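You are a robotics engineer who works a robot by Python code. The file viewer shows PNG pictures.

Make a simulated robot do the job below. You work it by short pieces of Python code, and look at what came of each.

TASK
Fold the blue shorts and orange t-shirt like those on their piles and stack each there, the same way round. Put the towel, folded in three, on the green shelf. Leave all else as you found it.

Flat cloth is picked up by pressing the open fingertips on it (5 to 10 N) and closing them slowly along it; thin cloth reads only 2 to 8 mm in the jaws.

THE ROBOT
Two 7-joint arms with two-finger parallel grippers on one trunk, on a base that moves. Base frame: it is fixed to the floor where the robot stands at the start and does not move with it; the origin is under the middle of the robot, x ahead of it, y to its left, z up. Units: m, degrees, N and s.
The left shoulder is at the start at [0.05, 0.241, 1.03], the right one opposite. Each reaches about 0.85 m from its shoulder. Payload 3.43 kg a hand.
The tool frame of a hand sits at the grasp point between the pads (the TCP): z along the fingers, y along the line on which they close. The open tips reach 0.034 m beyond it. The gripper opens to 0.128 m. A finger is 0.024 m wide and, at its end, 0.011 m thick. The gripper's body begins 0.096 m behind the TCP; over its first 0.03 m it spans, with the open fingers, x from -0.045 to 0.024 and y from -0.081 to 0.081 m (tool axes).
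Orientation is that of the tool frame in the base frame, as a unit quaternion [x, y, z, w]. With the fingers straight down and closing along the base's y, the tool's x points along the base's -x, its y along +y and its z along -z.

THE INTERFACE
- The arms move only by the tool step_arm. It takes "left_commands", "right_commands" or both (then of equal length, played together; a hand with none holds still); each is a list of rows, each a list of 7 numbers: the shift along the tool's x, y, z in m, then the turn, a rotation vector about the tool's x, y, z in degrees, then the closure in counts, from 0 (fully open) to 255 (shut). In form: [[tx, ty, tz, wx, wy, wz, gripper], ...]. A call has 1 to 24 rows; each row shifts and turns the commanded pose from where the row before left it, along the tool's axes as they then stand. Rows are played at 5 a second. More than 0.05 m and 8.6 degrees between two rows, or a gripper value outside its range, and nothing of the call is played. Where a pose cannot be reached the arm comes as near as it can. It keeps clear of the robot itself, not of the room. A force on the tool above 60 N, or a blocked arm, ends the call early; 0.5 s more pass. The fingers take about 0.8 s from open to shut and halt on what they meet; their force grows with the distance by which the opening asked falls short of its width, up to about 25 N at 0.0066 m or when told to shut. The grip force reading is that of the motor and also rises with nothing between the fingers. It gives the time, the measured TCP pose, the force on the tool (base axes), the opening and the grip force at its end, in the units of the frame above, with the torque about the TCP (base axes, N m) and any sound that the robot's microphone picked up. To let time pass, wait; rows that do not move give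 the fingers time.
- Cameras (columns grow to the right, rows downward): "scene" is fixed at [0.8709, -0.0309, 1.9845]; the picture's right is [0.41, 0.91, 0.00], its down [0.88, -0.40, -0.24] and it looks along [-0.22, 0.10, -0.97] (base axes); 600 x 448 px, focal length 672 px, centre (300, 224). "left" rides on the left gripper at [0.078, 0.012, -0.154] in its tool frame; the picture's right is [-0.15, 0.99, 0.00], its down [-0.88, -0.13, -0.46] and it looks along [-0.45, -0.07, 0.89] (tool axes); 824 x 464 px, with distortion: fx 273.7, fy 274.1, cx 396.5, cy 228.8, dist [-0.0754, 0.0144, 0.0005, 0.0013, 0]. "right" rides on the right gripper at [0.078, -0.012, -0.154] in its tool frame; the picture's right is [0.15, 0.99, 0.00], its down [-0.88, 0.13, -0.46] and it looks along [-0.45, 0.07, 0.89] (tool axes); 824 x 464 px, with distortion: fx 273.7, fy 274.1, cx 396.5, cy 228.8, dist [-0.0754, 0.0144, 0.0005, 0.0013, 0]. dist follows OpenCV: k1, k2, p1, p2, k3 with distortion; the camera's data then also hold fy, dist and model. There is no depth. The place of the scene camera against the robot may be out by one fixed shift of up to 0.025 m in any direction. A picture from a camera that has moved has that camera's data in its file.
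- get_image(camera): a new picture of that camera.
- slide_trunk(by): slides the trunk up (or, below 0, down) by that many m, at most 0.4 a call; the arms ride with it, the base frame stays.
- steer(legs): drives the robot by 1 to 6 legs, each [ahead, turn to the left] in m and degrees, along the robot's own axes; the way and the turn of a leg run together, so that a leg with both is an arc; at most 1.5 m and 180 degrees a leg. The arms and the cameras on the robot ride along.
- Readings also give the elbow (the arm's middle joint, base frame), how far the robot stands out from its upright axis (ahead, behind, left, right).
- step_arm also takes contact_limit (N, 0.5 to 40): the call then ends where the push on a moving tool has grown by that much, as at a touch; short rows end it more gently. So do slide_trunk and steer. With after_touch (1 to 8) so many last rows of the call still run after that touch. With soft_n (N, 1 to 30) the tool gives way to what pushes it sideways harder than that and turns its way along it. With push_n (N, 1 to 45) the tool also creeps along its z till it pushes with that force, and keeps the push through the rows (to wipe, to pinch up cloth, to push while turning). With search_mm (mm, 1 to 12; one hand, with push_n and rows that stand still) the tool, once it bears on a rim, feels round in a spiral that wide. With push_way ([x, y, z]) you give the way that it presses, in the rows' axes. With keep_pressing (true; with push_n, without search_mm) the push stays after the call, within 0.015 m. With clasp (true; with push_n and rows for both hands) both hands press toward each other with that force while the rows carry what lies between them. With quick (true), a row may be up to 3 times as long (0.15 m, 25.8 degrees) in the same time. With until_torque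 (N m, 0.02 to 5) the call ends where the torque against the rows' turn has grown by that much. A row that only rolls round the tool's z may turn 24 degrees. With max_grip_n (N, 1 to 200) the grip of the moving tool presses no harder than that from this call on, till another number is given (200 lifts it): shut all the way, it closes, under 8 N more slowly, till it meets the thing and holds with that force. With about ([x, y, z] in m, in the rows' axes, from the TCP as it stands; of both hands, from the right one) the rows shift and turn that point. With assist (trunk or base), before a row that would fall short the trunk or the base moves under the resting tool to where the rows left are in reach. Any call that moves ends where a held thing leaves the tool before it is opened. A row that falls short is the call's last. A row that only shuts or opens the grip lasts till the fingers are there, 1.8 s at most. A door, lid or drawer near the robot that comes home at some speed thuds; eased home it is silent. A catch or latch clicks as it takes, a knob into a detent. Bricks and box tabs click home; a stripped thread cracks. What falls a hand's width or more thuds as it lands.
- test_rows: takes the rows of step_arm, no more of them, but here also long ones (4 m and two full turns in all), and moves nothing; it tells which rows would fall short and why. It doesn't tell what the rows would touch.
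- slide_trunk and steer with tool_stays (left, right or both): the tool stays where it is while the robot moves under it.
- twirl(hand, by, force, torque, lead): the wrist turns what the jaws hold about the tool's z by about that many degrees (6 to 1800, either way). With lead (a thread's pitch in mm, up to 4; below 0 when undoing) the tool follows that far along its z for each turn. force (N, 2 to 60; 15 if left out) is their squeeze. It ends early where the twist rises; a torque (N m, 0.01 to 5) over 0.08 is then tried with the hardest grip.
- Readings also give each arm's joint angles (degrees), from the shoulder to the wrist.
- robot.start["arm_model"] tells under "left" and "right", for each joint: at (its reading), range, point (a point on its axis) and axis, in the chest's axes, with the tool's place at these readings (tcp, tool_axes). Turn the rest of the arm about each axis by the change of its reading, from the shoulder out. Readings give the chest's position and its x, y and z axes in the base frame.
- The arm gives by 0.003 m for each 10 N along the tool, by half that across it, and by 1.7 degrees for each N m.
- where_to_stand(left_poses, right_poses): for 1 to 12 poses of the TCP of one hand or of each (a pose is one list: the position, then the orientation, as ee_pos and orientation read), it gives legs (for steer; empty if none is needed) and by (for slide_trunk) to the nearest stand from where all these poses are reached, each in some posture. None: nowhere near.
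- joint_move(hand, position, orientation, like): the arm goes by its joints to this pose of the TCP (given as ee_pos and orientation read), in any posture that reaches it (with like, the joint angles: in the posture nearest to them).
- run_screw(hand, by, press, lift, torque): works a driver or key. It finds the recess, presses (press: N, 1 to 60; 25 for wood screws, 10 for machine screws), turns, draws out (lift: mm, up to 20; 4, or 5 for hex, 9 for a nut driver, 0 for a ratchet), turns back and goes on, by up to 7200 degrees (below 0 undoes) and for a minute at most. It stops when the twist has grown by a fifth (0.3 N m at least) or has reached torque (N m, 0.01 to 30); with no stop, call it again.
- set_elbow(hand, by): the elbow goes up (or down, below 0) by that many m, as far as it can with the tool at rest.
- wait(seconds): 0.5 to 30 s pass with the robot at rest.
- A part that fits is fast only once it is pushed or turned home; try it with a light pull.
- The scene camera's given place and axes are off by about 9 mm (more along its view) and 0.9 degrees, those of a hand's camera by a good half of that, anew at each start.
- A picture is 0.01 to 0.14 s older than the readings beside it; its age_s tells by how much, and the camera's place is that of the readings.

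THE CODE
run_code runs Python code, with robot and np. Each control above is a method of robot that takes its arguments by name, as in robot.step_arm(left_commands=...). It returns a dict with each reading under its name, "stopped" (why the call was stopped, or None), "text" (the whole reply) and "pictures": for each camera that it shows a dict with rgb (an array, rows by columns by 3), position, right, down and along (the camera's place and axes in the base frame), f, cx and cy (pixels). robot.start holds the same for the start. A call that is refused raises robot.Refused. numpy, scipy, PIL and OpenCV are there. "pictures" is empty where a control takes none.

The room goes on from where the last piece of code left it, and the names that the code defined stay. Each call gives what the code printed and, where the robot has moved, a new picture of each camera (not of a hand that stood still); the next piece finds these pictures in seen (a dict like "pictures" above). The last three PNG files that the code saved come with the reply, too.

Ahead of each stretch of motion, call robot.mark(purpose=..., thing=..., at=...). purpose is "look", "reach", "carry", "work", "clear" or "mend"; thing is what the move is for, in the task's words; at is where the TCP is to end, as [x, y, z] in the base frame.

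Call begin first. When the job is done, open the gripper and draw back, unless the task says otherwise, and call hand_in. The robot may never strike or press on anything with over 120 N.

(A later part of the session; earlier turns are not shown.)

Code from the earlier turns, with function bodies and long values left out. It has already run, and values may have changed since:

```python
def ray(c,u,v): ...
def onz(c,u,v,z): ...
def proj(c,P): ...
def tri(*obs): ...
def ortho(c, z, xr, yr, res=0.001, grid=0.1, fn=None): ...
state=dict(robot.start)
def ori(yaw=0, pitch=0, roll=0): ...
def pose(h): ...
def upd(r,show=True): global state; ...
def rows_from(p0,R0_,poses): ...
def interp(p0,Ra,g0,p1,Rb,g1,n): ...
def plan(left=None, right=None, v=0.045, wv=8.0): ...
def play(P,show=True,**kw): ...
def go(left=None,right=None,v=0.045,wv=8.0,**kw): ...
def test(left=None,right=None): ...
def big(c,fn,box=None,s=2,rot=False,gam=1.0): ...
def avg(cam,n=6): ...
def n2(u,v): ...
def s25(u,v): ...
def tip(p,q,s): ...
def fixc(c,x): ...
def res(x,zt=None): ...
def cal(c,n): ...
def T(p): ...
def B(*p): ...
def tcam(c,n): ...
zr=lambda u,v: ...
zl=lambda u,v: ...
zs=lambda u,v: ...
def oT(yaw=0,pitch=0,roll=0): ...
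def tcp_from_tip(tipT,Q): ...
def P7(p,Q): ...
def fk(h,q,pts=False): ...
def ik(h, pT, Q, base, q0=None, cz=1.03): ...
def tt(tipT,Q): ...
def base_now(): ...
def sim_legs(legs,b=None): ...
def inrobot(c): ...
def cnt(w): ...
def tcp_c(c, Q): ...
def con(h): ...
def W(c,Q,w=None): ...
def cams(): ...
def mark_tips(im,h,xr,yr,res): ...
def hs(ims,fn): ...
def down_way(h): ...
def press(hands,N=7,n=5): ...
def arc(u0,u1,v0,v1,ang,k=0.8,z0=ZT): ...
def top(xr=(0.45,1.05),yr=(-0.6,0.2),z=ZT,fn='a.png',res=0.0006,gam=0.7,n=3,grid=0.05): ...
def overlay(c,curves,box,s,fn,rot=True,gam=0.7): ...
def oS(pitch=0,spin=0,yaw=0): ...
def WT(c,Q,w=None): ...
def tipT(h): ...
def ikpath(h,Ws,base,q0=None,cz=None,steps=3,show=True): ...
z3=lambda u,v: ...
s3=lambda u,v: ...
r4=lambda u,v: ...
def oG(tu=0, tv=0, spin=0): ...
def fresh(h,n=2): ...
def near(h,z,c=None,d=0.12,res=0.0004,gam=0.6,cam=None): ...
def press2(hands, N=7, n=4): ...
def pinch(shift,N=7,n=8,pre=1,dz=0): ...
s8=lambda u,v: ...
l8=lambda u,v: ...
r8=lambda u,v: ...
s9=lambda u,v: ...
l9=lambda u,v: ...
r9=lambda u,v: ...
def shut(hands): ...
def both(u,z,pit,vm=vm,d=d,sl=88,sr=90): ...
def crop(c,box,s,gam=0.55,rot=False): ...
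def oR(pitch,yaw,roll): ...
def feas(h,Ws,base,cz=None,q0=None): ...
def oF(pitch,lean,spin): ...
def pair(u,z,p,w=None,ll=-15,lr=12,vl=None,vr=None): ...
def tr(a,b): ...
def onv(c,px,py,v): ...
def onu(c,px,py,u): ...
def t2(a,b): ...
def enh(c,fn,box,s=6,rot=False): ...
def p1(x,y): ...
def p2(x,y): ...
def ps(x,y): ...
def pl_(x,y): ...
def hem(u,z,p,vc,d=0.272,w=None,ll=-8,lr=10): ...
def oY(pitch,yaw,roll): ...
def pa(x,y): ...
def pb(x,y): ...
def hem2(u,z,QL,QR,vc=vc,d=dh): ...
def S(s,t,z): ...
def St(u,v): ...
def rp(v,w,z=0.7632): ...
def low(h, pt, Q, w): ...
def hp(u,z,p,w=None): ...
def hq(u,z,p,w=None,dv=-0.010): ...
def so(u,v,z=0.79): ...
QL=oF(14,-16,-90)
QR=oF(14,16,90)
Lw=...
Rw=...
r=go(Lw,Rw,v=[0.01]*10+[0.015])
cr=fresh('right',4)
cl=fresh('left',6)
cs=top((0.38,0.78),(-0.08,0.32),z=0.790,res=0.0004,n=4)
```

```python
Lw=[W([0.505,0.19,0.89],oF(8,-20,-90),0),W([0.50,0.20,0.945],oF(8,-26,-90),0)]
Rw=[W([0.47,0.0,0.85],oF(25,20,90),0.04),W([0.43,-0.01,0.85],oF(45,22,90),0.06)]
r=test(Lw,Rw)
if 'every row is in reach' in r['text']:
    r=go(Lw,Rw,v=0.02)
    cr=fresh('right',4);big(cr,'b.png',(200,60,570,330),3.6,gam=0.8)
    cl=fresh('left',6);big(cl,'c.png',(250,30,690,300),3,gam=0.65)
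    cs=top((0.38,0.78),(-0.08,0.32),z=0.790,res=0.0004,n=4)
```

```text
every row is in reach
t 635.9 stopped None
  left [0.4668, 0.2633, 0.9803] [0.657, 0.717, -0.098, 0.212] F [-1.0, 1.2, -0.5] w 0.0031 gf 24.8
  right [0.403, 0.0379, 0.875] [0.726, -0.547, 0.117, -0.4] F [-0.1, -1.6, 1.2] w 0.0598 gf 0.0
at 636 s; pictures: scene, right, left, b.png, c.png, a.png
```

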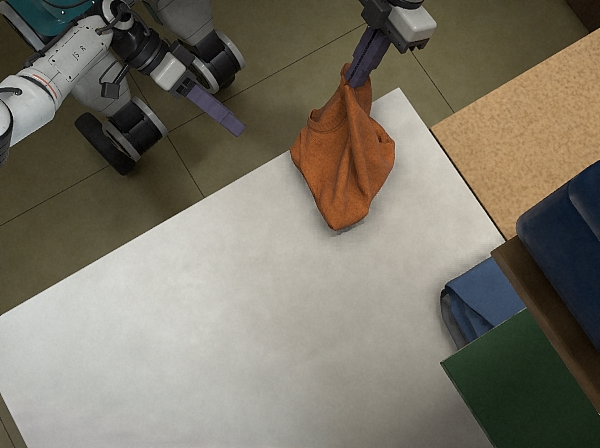

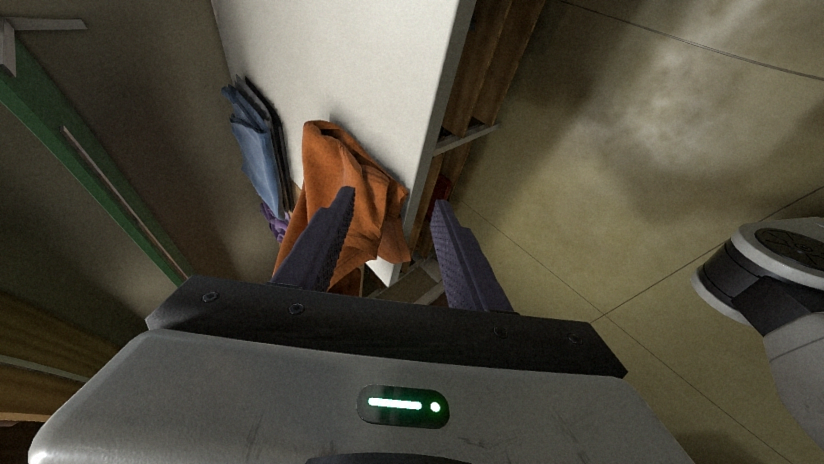

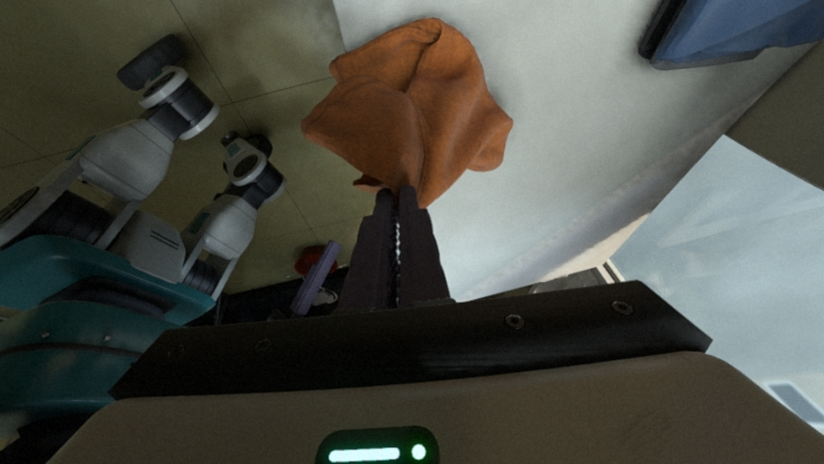

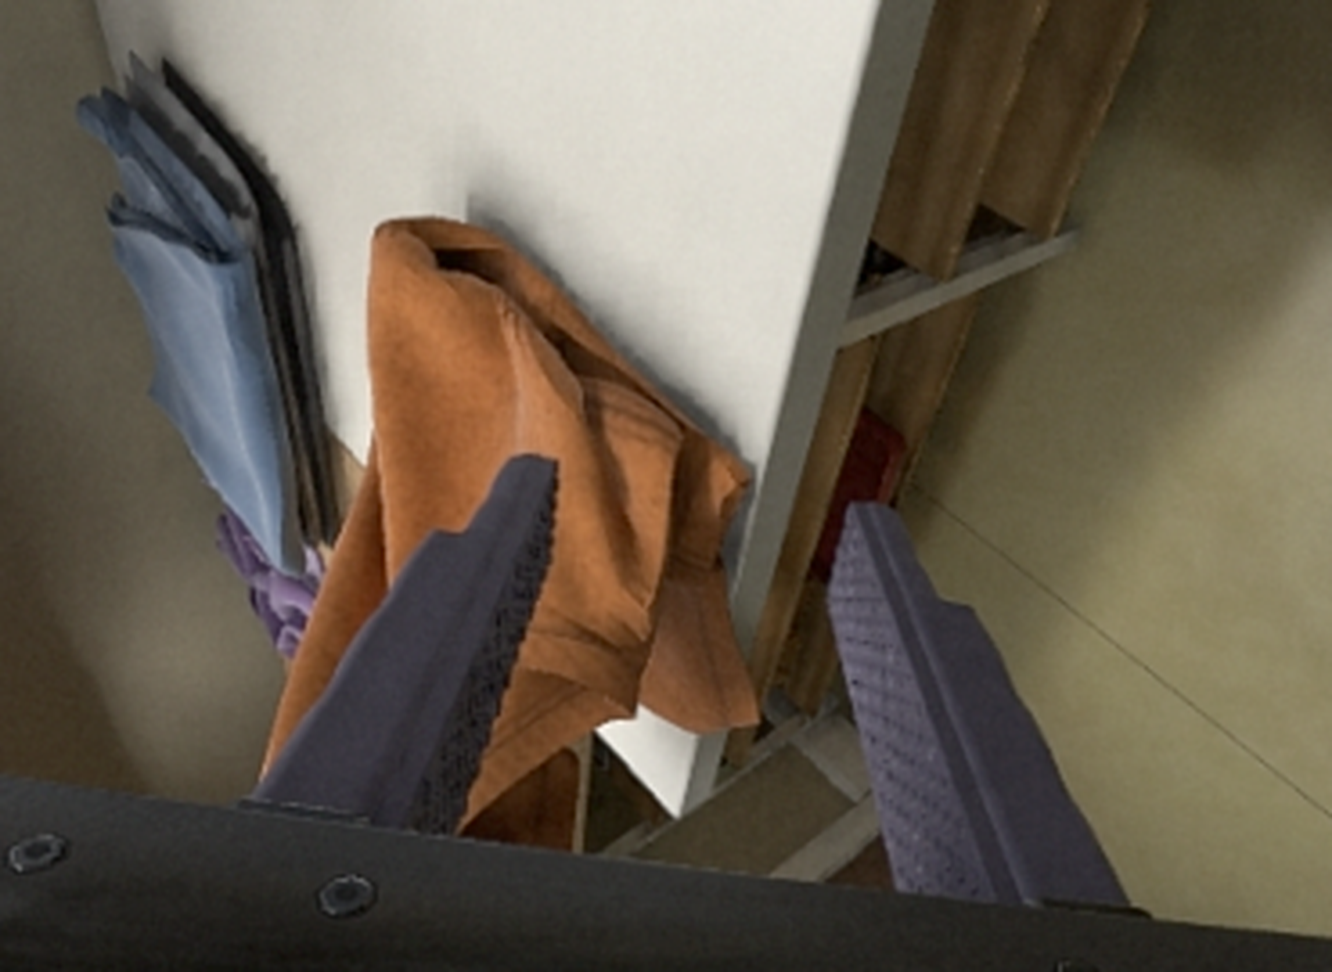

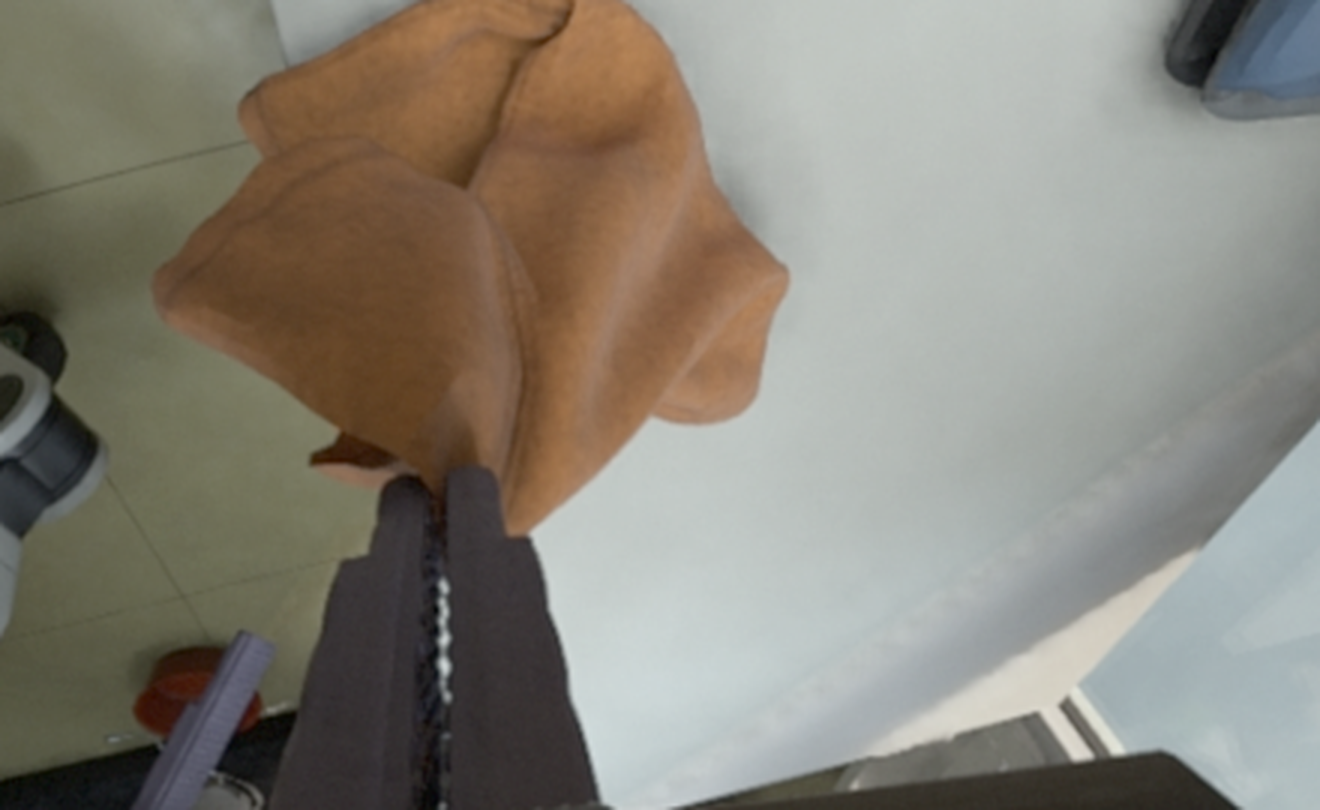

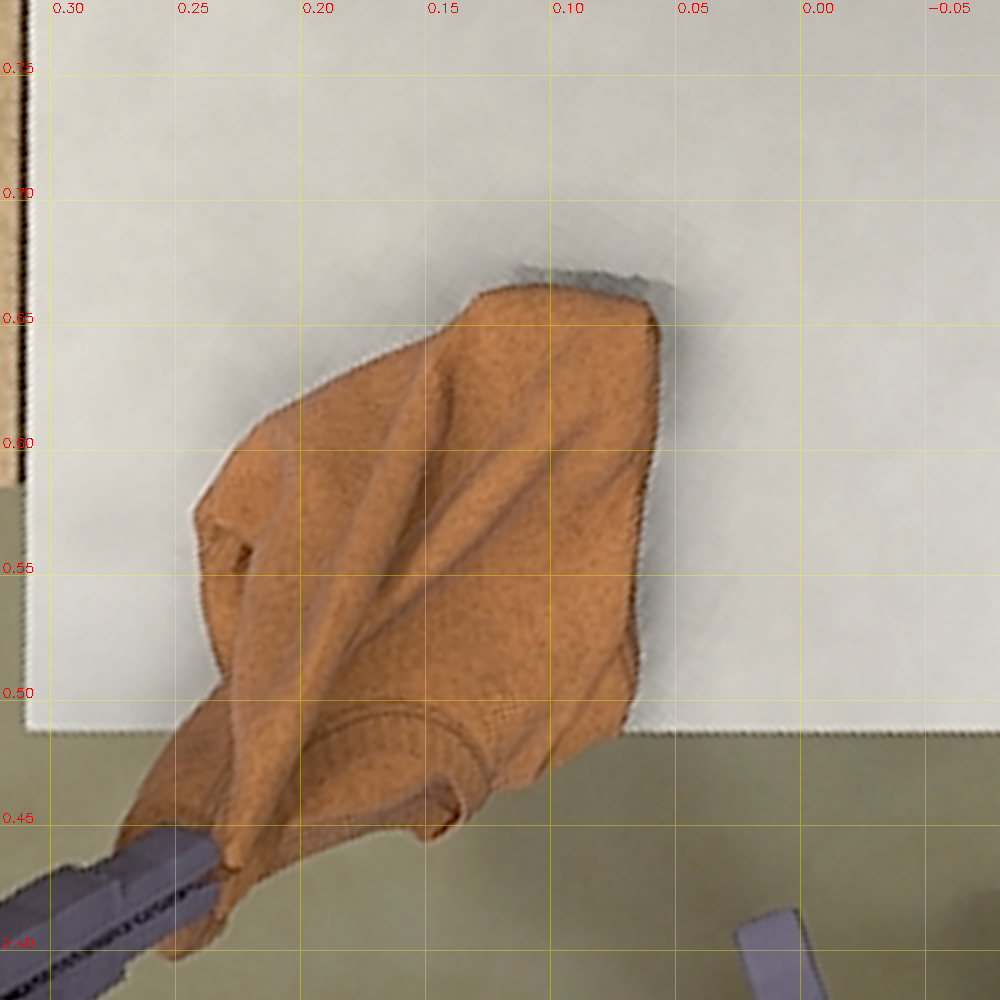

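```python
cs=tcam(avg('scene',8),'scene');enh(cs,'a.png',(275,85,375,185),s=10)
cr=fresh('right',6);enh(cr,'b.png',(320,120,430,280),s=8)
for nm,(x,y) in dict(seam=(390.3,179.4),neck=(376,259),sh=(380,236),hem=(407.8,192.8)).items():
    print(nm,[(onz(cr,x,y,z).round(3),proj(cs,np.array([onz(cr,x,y,z)]))[0].round(1)) for z in (0.77,0.79,0.81,0.83)])
```

```text
seam [(array([0.508, 0.064, 0.77 ]), array([291.4, 163.6])), (array([0.489, 0.042, 0.79 ]), array([275.5, 157.5])), (array([0.469, 0.02 , 0.81 ]), array([259.2, 151.2])), (array([ 0.45 , -0.002,  0.83 ]), array([242.4, 144.7]))]
neck [(array([0.512, 0.241, 0.77 ]), array([373.1, 119. ])), (array([0.493, 0.2  , 0.79 ]), array([350.3, 116.9])), (array([0.473, 0.16 , 0.81 ]), array([326.7, 114.8])), (array([0.454, 0.12 , 0.83 ]), array([302.3, 112.6]))]
sh [(array([0.511, 0.177, 0.77 ]), array([344., 135.])), (array([0.491, 0.143, 0.79 ]), array([323.7, 131.5])), (array([0.472, 0.11 , 0.81 ]), array([302.6, 127.9])), (array([0.453, 0.076, 0.83 ]), array([280.9, 124.1]))]
hem [(array([0.476, 0.062, 0.77 ]), array([281.8, 150.4])), (array([0.46, 0.04, 0.79]), array([266.9, 145.5])), (array([0.445, 0.019, 0.81 ]), array([251.5, 140.4])), (array([ 0.429, -0.003,  0.83 ]), array([235.6, 135.2]))]
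at 636 s; pictures: a.png, b.png
```

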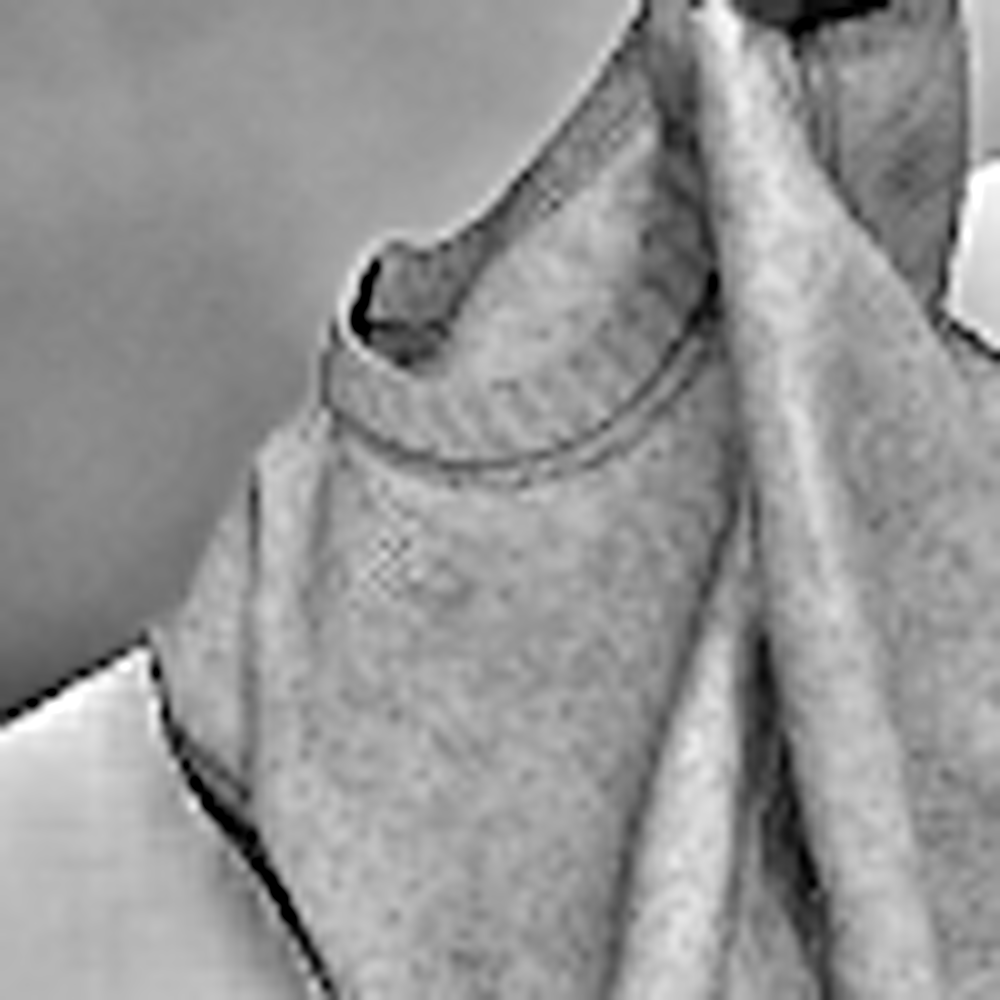

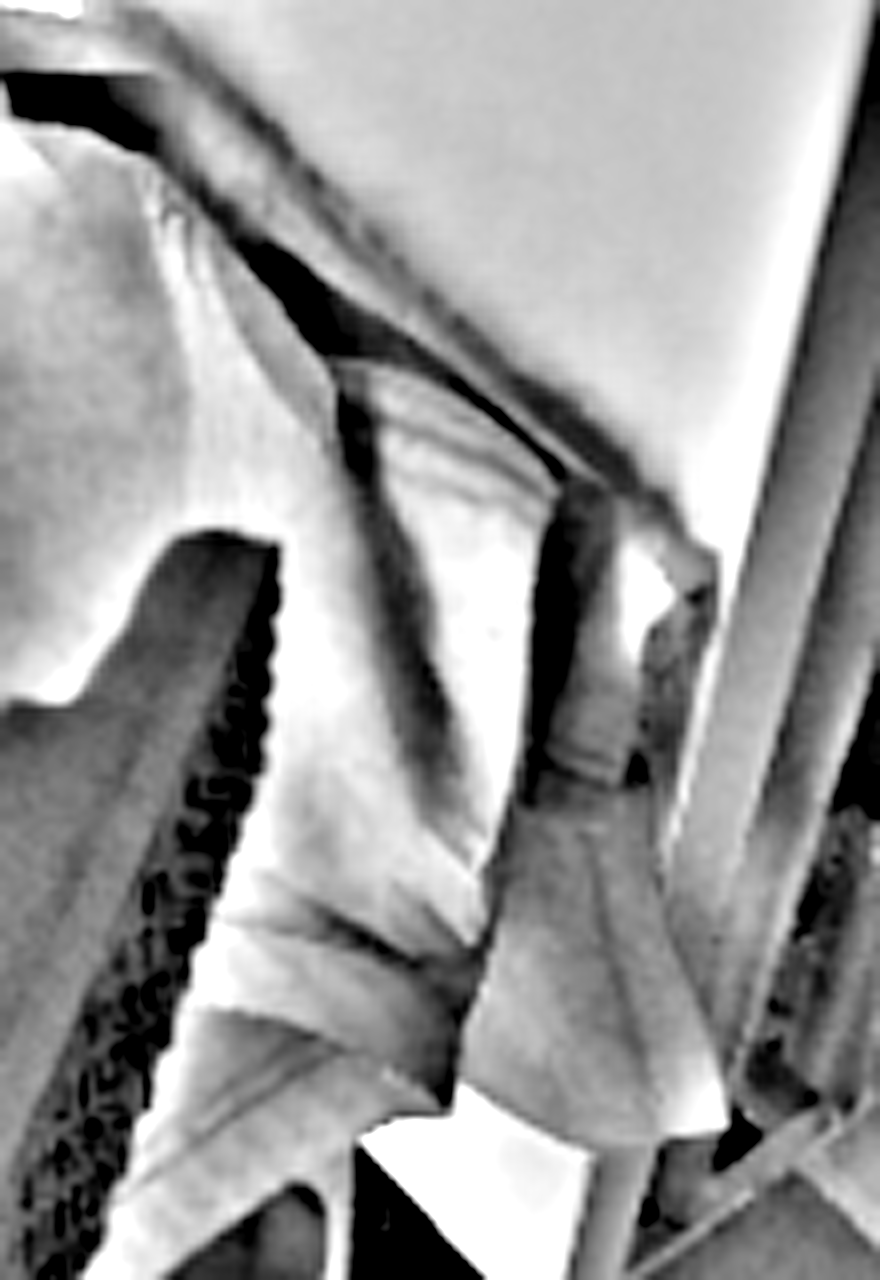

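```python
Lw=[W([0.495,0.175,1.005],oF(6,-24,-90),0)]
r=go(Lw,None,v=0.018)
cs=tcam(avg('scene',8),'scene');enh(cs,'a.png',(275,65,385,185),s=9)
cr=fresh('right',6);big(cr,'b.png',(290,110,450,310),7,gam=0.8)
```

```text
t 637.2 stopped None
  left [0.4654, 0.2364, 1.0399] [0.654, 0.726, -0.101, 0.19] F [0.4, 1.4, -1.2] w 0.0031 gf 24.2
  right [0.4029, 0.0379, 0.8748] [0.727, -0.547, 0.117, -0.4] F [-0.1, -1.7, 1.4] w 0.0598 gf 0.1
at 639 s; pictures: scene, left, a.png, b.png
```

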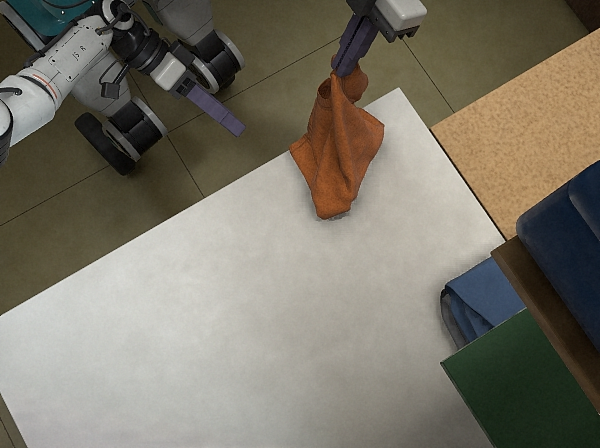

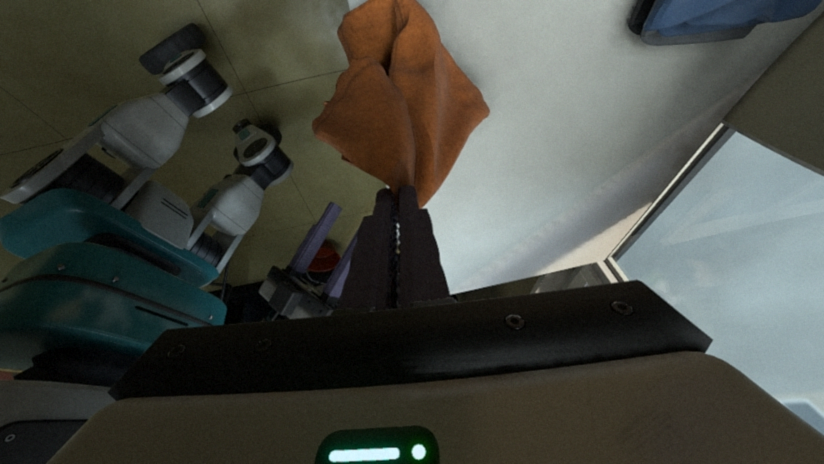

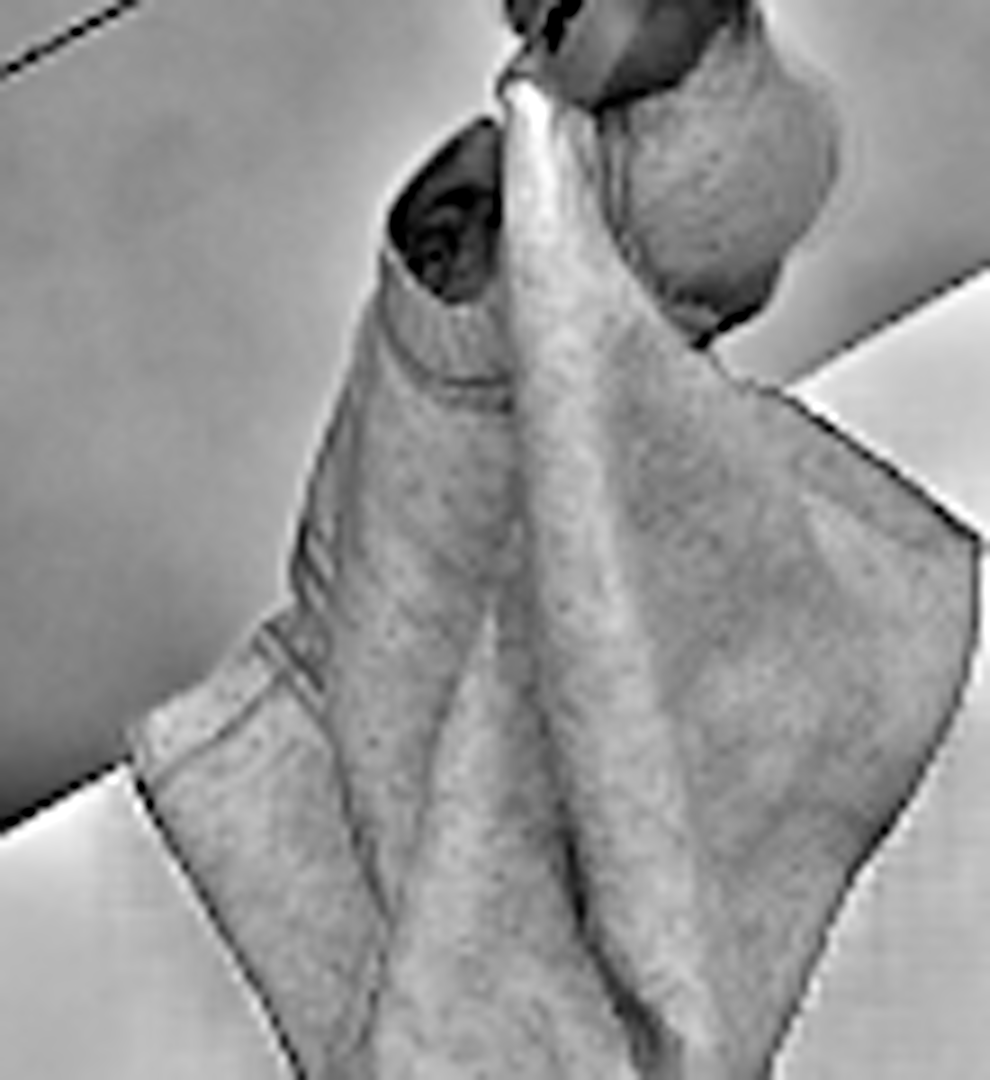

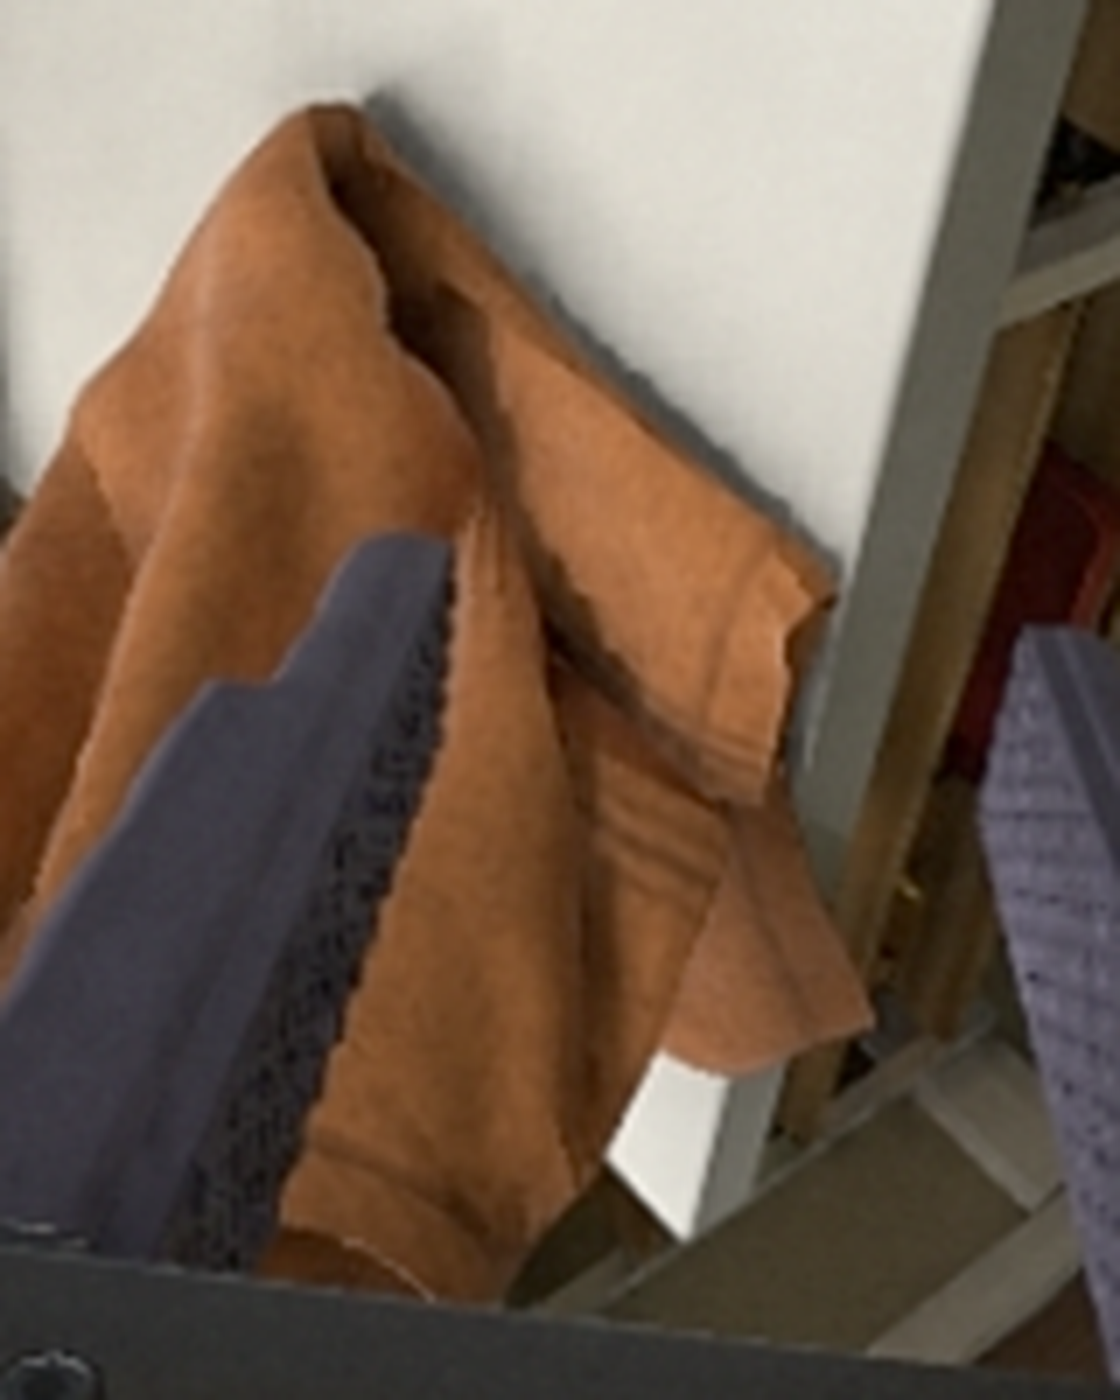

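```python
import time
print(con('left'), con('right'), base_now())
```

```text
[0.4945 0.1746 1.0042] [ 0.43   -0.0101  0.8494] (np.float64(-0.013), np.float64(-0.055), 12.7)
at 639 s; pictures: none, as the robot has not moved
```

```python
cs=tcam(avg('scene',3),'scene');cr=fresh('right',3);cl=fresh('left',2)
big(cs,'a.png',(200,40,440,240),4,gam=0.8)
big(cr,'b.png',None,1.6,gam=0.8)
big(cl,'c.png',None,1.4,gam=0.8)
print(tri((cr,393,234),(cs,307.8,128)))
```

```text
(array([0.4705, 0.1217, 0.7875]), [0.0011, 0.0011])
at 642 s; pictures: a.png, b.png, c.png
```

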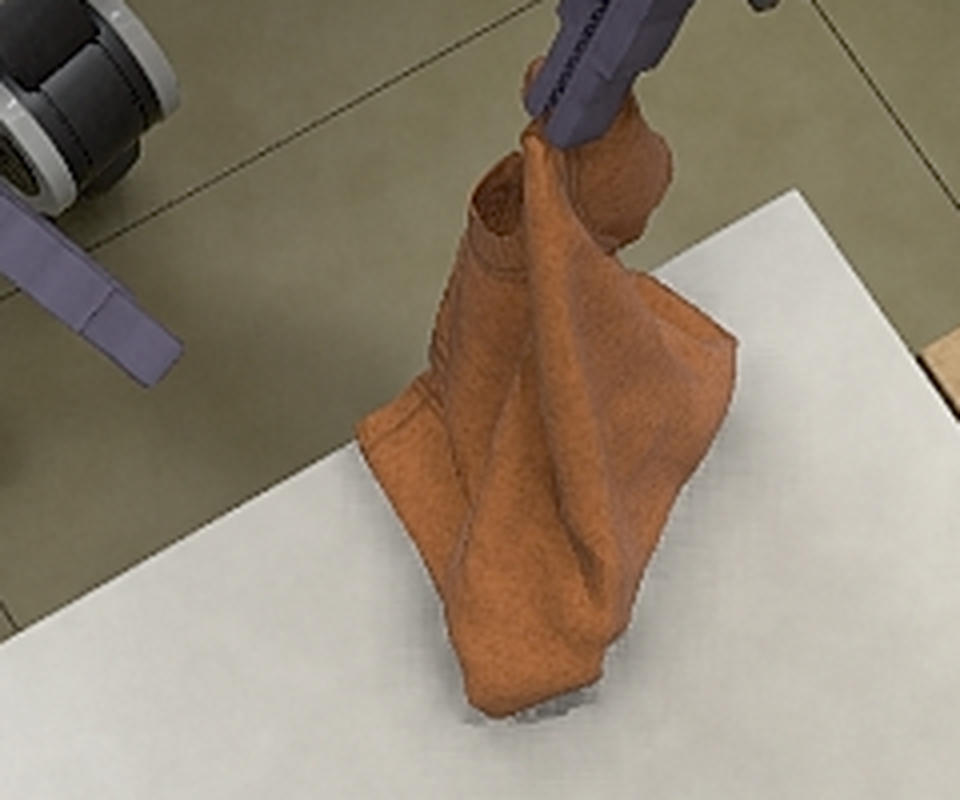

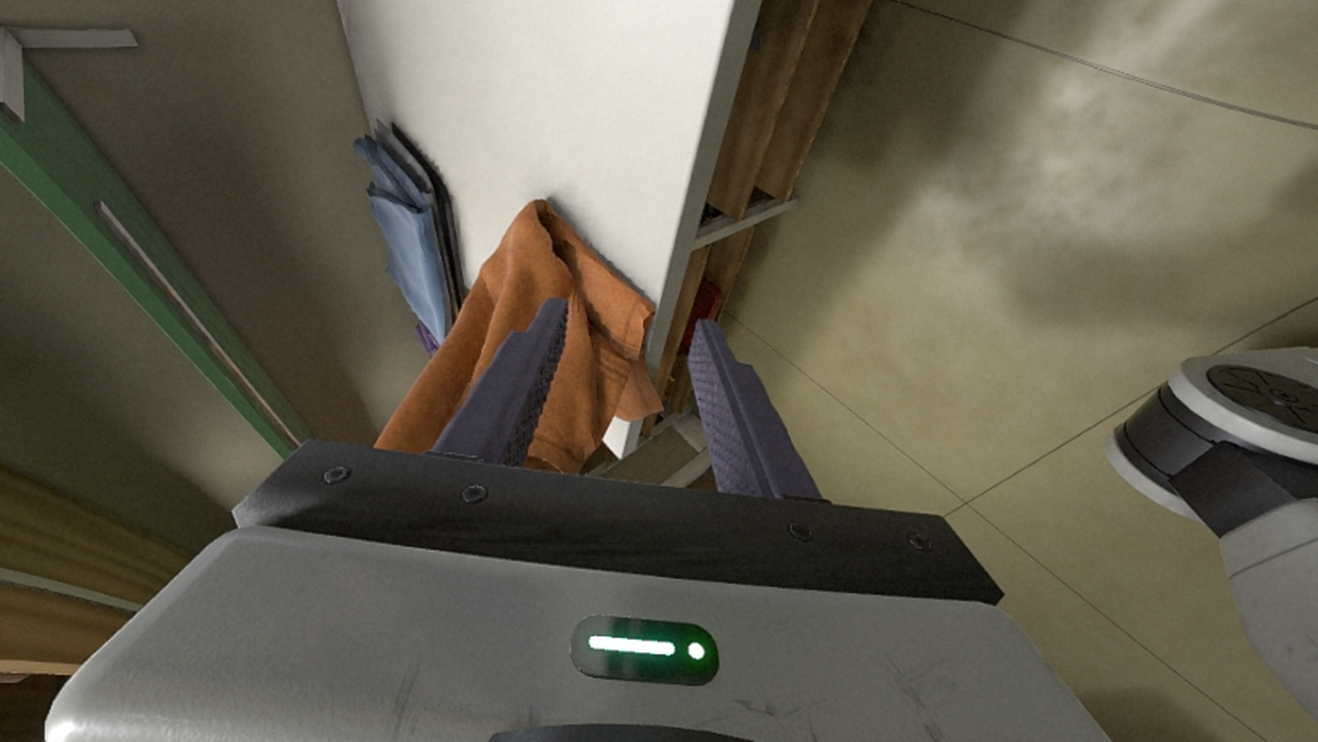

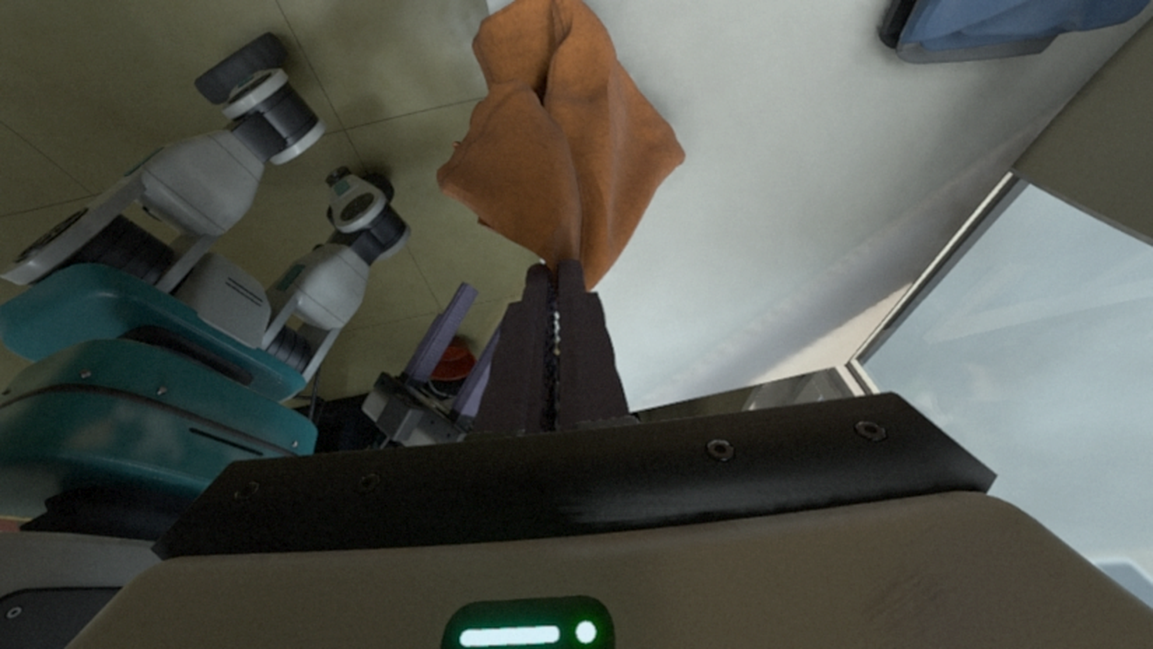

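```python
big(cr,'a.png',(230,110,470,310),5,gam=0.7)
enh(cs,'b.png',(275,60,400,230),6)
```

```text
at 642 s; pictures: a.png, b.png
```

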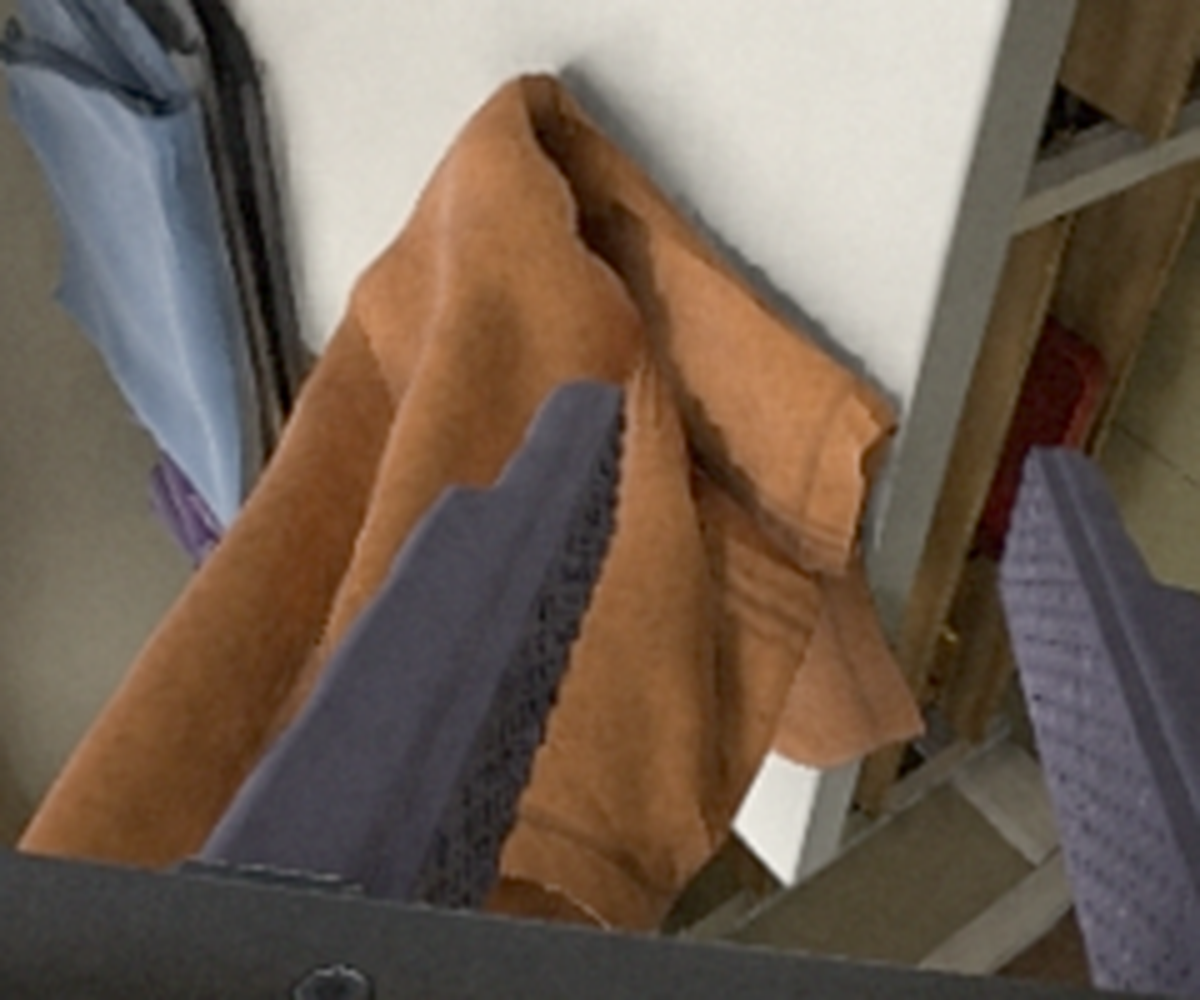

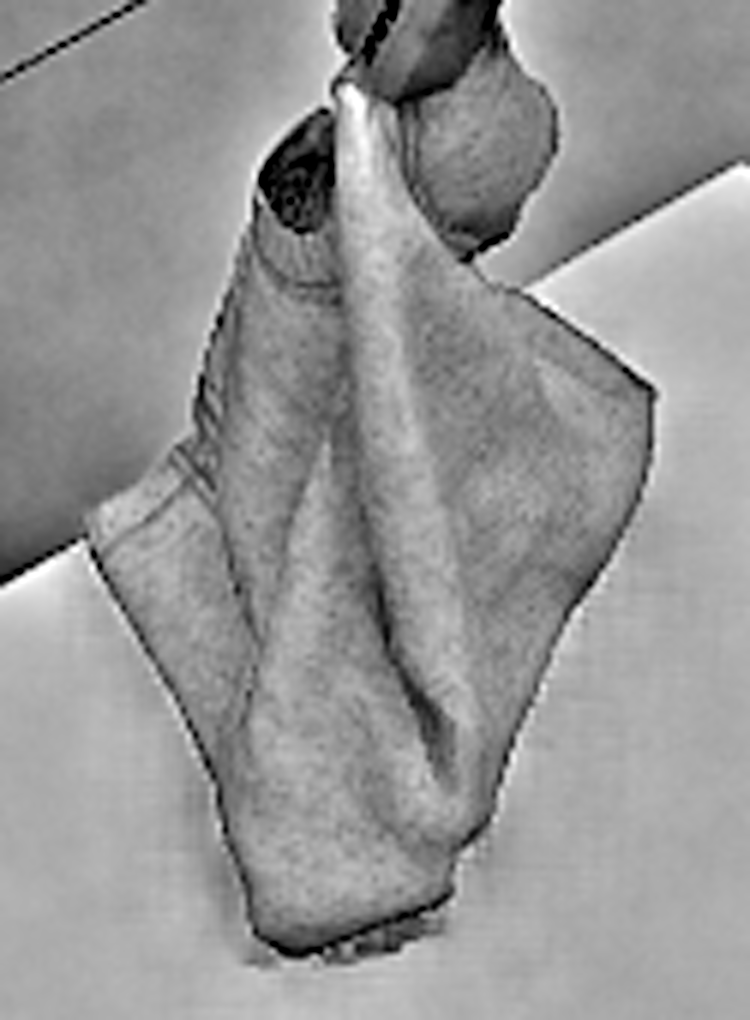

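```python
print(tri((cr,372,281),(cs,318.5,93)))
b=base_now()
print(state['left_joint angles'],state['right_joint angles'],state['chest position'])
for c,Q in [((0.50,0.07,0.92),oF(60,30,30)),((0.50,0.07,0.92),oF(50,40,45)),((0.52,0.06,0.92),oF(70,35,30)),((0.50,0.06,0.92),oF(55,45,45)),((0.45,0.0,0.95),oF(55,35,45))]:
    ikpath('right',[W(c,Q)],b)
    print('   z',T(Q.apply([0,0,1])).round(2),'y',T(Q.apply([0,1,0])).round(2),'x',T(Q.apply([1,0,0])).round(2))
for c,Q in [((0.52,0.09,1.15),oF(20,-30,-90)),((0.52,0.09,1.15),oF(35,-30,-90)),((0.48,0.035,1.22),oF(45,-20,-90))]:
    ikpath('left',[W(c,Q)],b)
for c,Q in [((0.48,-0.235,1.22),oF(45,20,90)),((0.48,-0.235,1.22),oF(25,20,90))]:
    ikpath('right',[W(c,Q)],b)
```

```text
(array([0.4444, 0.159 , 0.8387]), [0.0049, 0.0049])
[104.6, 34.7, -90.1, 75.9, 117.8, -83.7, -60.6] [102.1, 22.3, -125.2, 137.2, 24.3, -77.2, 47.8] [-0.0041, -0.0559, 1.1278]
right [0.477 0.058 0.945] [  89.   27. -106.  125.   13.  -75.   83.] 0.0 0.0 [ 0.39 -0.34  1.12] [ 0.3  -0.06  1.05]
   z [ 0.75  0.5  -0.43] y [-0.63  0.75 -0.22] x [-0.22 -0.43 -0.88]
right [0.481 0.055 0.947] [  94.   36. -108.  125.   20.  -52.   69.] 0.0 0.0 [ 0.38 -0.39  1.14] [ 0.34 -0.1   1.06]
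   z [ 0.59  0.64 -0.49] y [-0.8   0.54 -0.25] x [-0.11 -0.54 -0.83]
right [0.494 0.045 0.94 ] [  86.   32. -112.  125.   -6.  -69.   84.] 0.0 0.0 [ 0.39 -0.37  1.1 ] [ 0.31 -0.09  1.01]
   z [ 0.77  0.57 -0.28] y [-0.64  0.71 -0.3 ] x [-0.03 -0.41 -0.91]
right [0.48  0.042 0.944] [  90.   42. -109.  126.    7.  -46.   70.] 0.0 0.0 [ 0.37 -0.41  1.12] [ 0.34 -0.12  1.04]
   z [ 0.58  0.71 -0.41] y [-0.82  0.5  -0.29] x [ 0.   -0.5  -0.87]
right [ 0.428 -0.013  0.976] [  93.   44. -103.  141.   20.  -67.   65.] 13.2 0.7 [ 0.36 -0.43  1.13] [ 0.28 -0.14  1.09]
   z [ 0.67  0.57 -0.47] y [-0.74  0.58 -0.35] x [-0.07 -0.58 -0.81]
left [0.508 0.097 1.183] [115.  26. -83.  71. 119. -80. -56.] 0.0 0.0 [0.21 0.36 1.25] [0.44 0.21 1.38]
left [0.5   0.097 1.179] [113.  36. -82.  91. 109. -66. -52.] 0.0 0.0 [0.18 0.41 1.23] [0.38 0.21 1.35]
left [0.455 0.035 1.245] [126.  29. -80. 100.  97. -71. -31.] 0.0 0.0 [0.18 0.37 1.3 ] [0.3  0.12 1.4 ]
right [ 0.455 -0.235  1.245] [136.  71. -80. 118. 101. -90. -33.] 0.0 0.0 [ 0.23 -0.54  1.22] [ 0.3  -0.32  1.4 ]
right [ 0.465 -0.235  1.253] [ 128.   60.  -74.   97.  110. -104.  -34.] 0.0 0.0 [ 0.27 -0.5   1.24] [ 0.37 -0.32  1.45]
at 642 s; pictures: none, as the robot has not moved
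```

```python
Lw=[W((0.525,0.11,1.14),oF(25,-28,-90))]
Rw=[W((0.47,-0.025,0.95),oF(55,38,45),0.06)]
r=test(Lw,Rw)
if 'every row is in reach' in r['text']:
    robot.mark(purpose='mend',thing='orange t-shirt',at=list(map(float,Rw[0][0])))
    go(Lw,Rw,v=0.02)
    cs=tcam(avg('scene',3),'scene');cr=fresh('right',3)
    big(cs,'a.png',(200,40,440,240),4,gam=0.8)
    big(cr,'b.png',(200,60,560,320),3.3,gam=0.7)
```

```text
every row is in reach
t 644.3 stopped None
  left [0.4911, 0.1765, 1.1721] [0.667, 0.673, 0.003, 0.318] F [-1.1, 0.5, -1.1] w 0.0031 gf 25.4
  right [0.4506, 0.0161, 0.9755] [-0.503, 0.688, 0.132, 0.506] F [-0.2, -4.7, -0.6] w 0.0598 gf 0.0
at 645 s; pictures: scene, right, left, a.png, b.png
```

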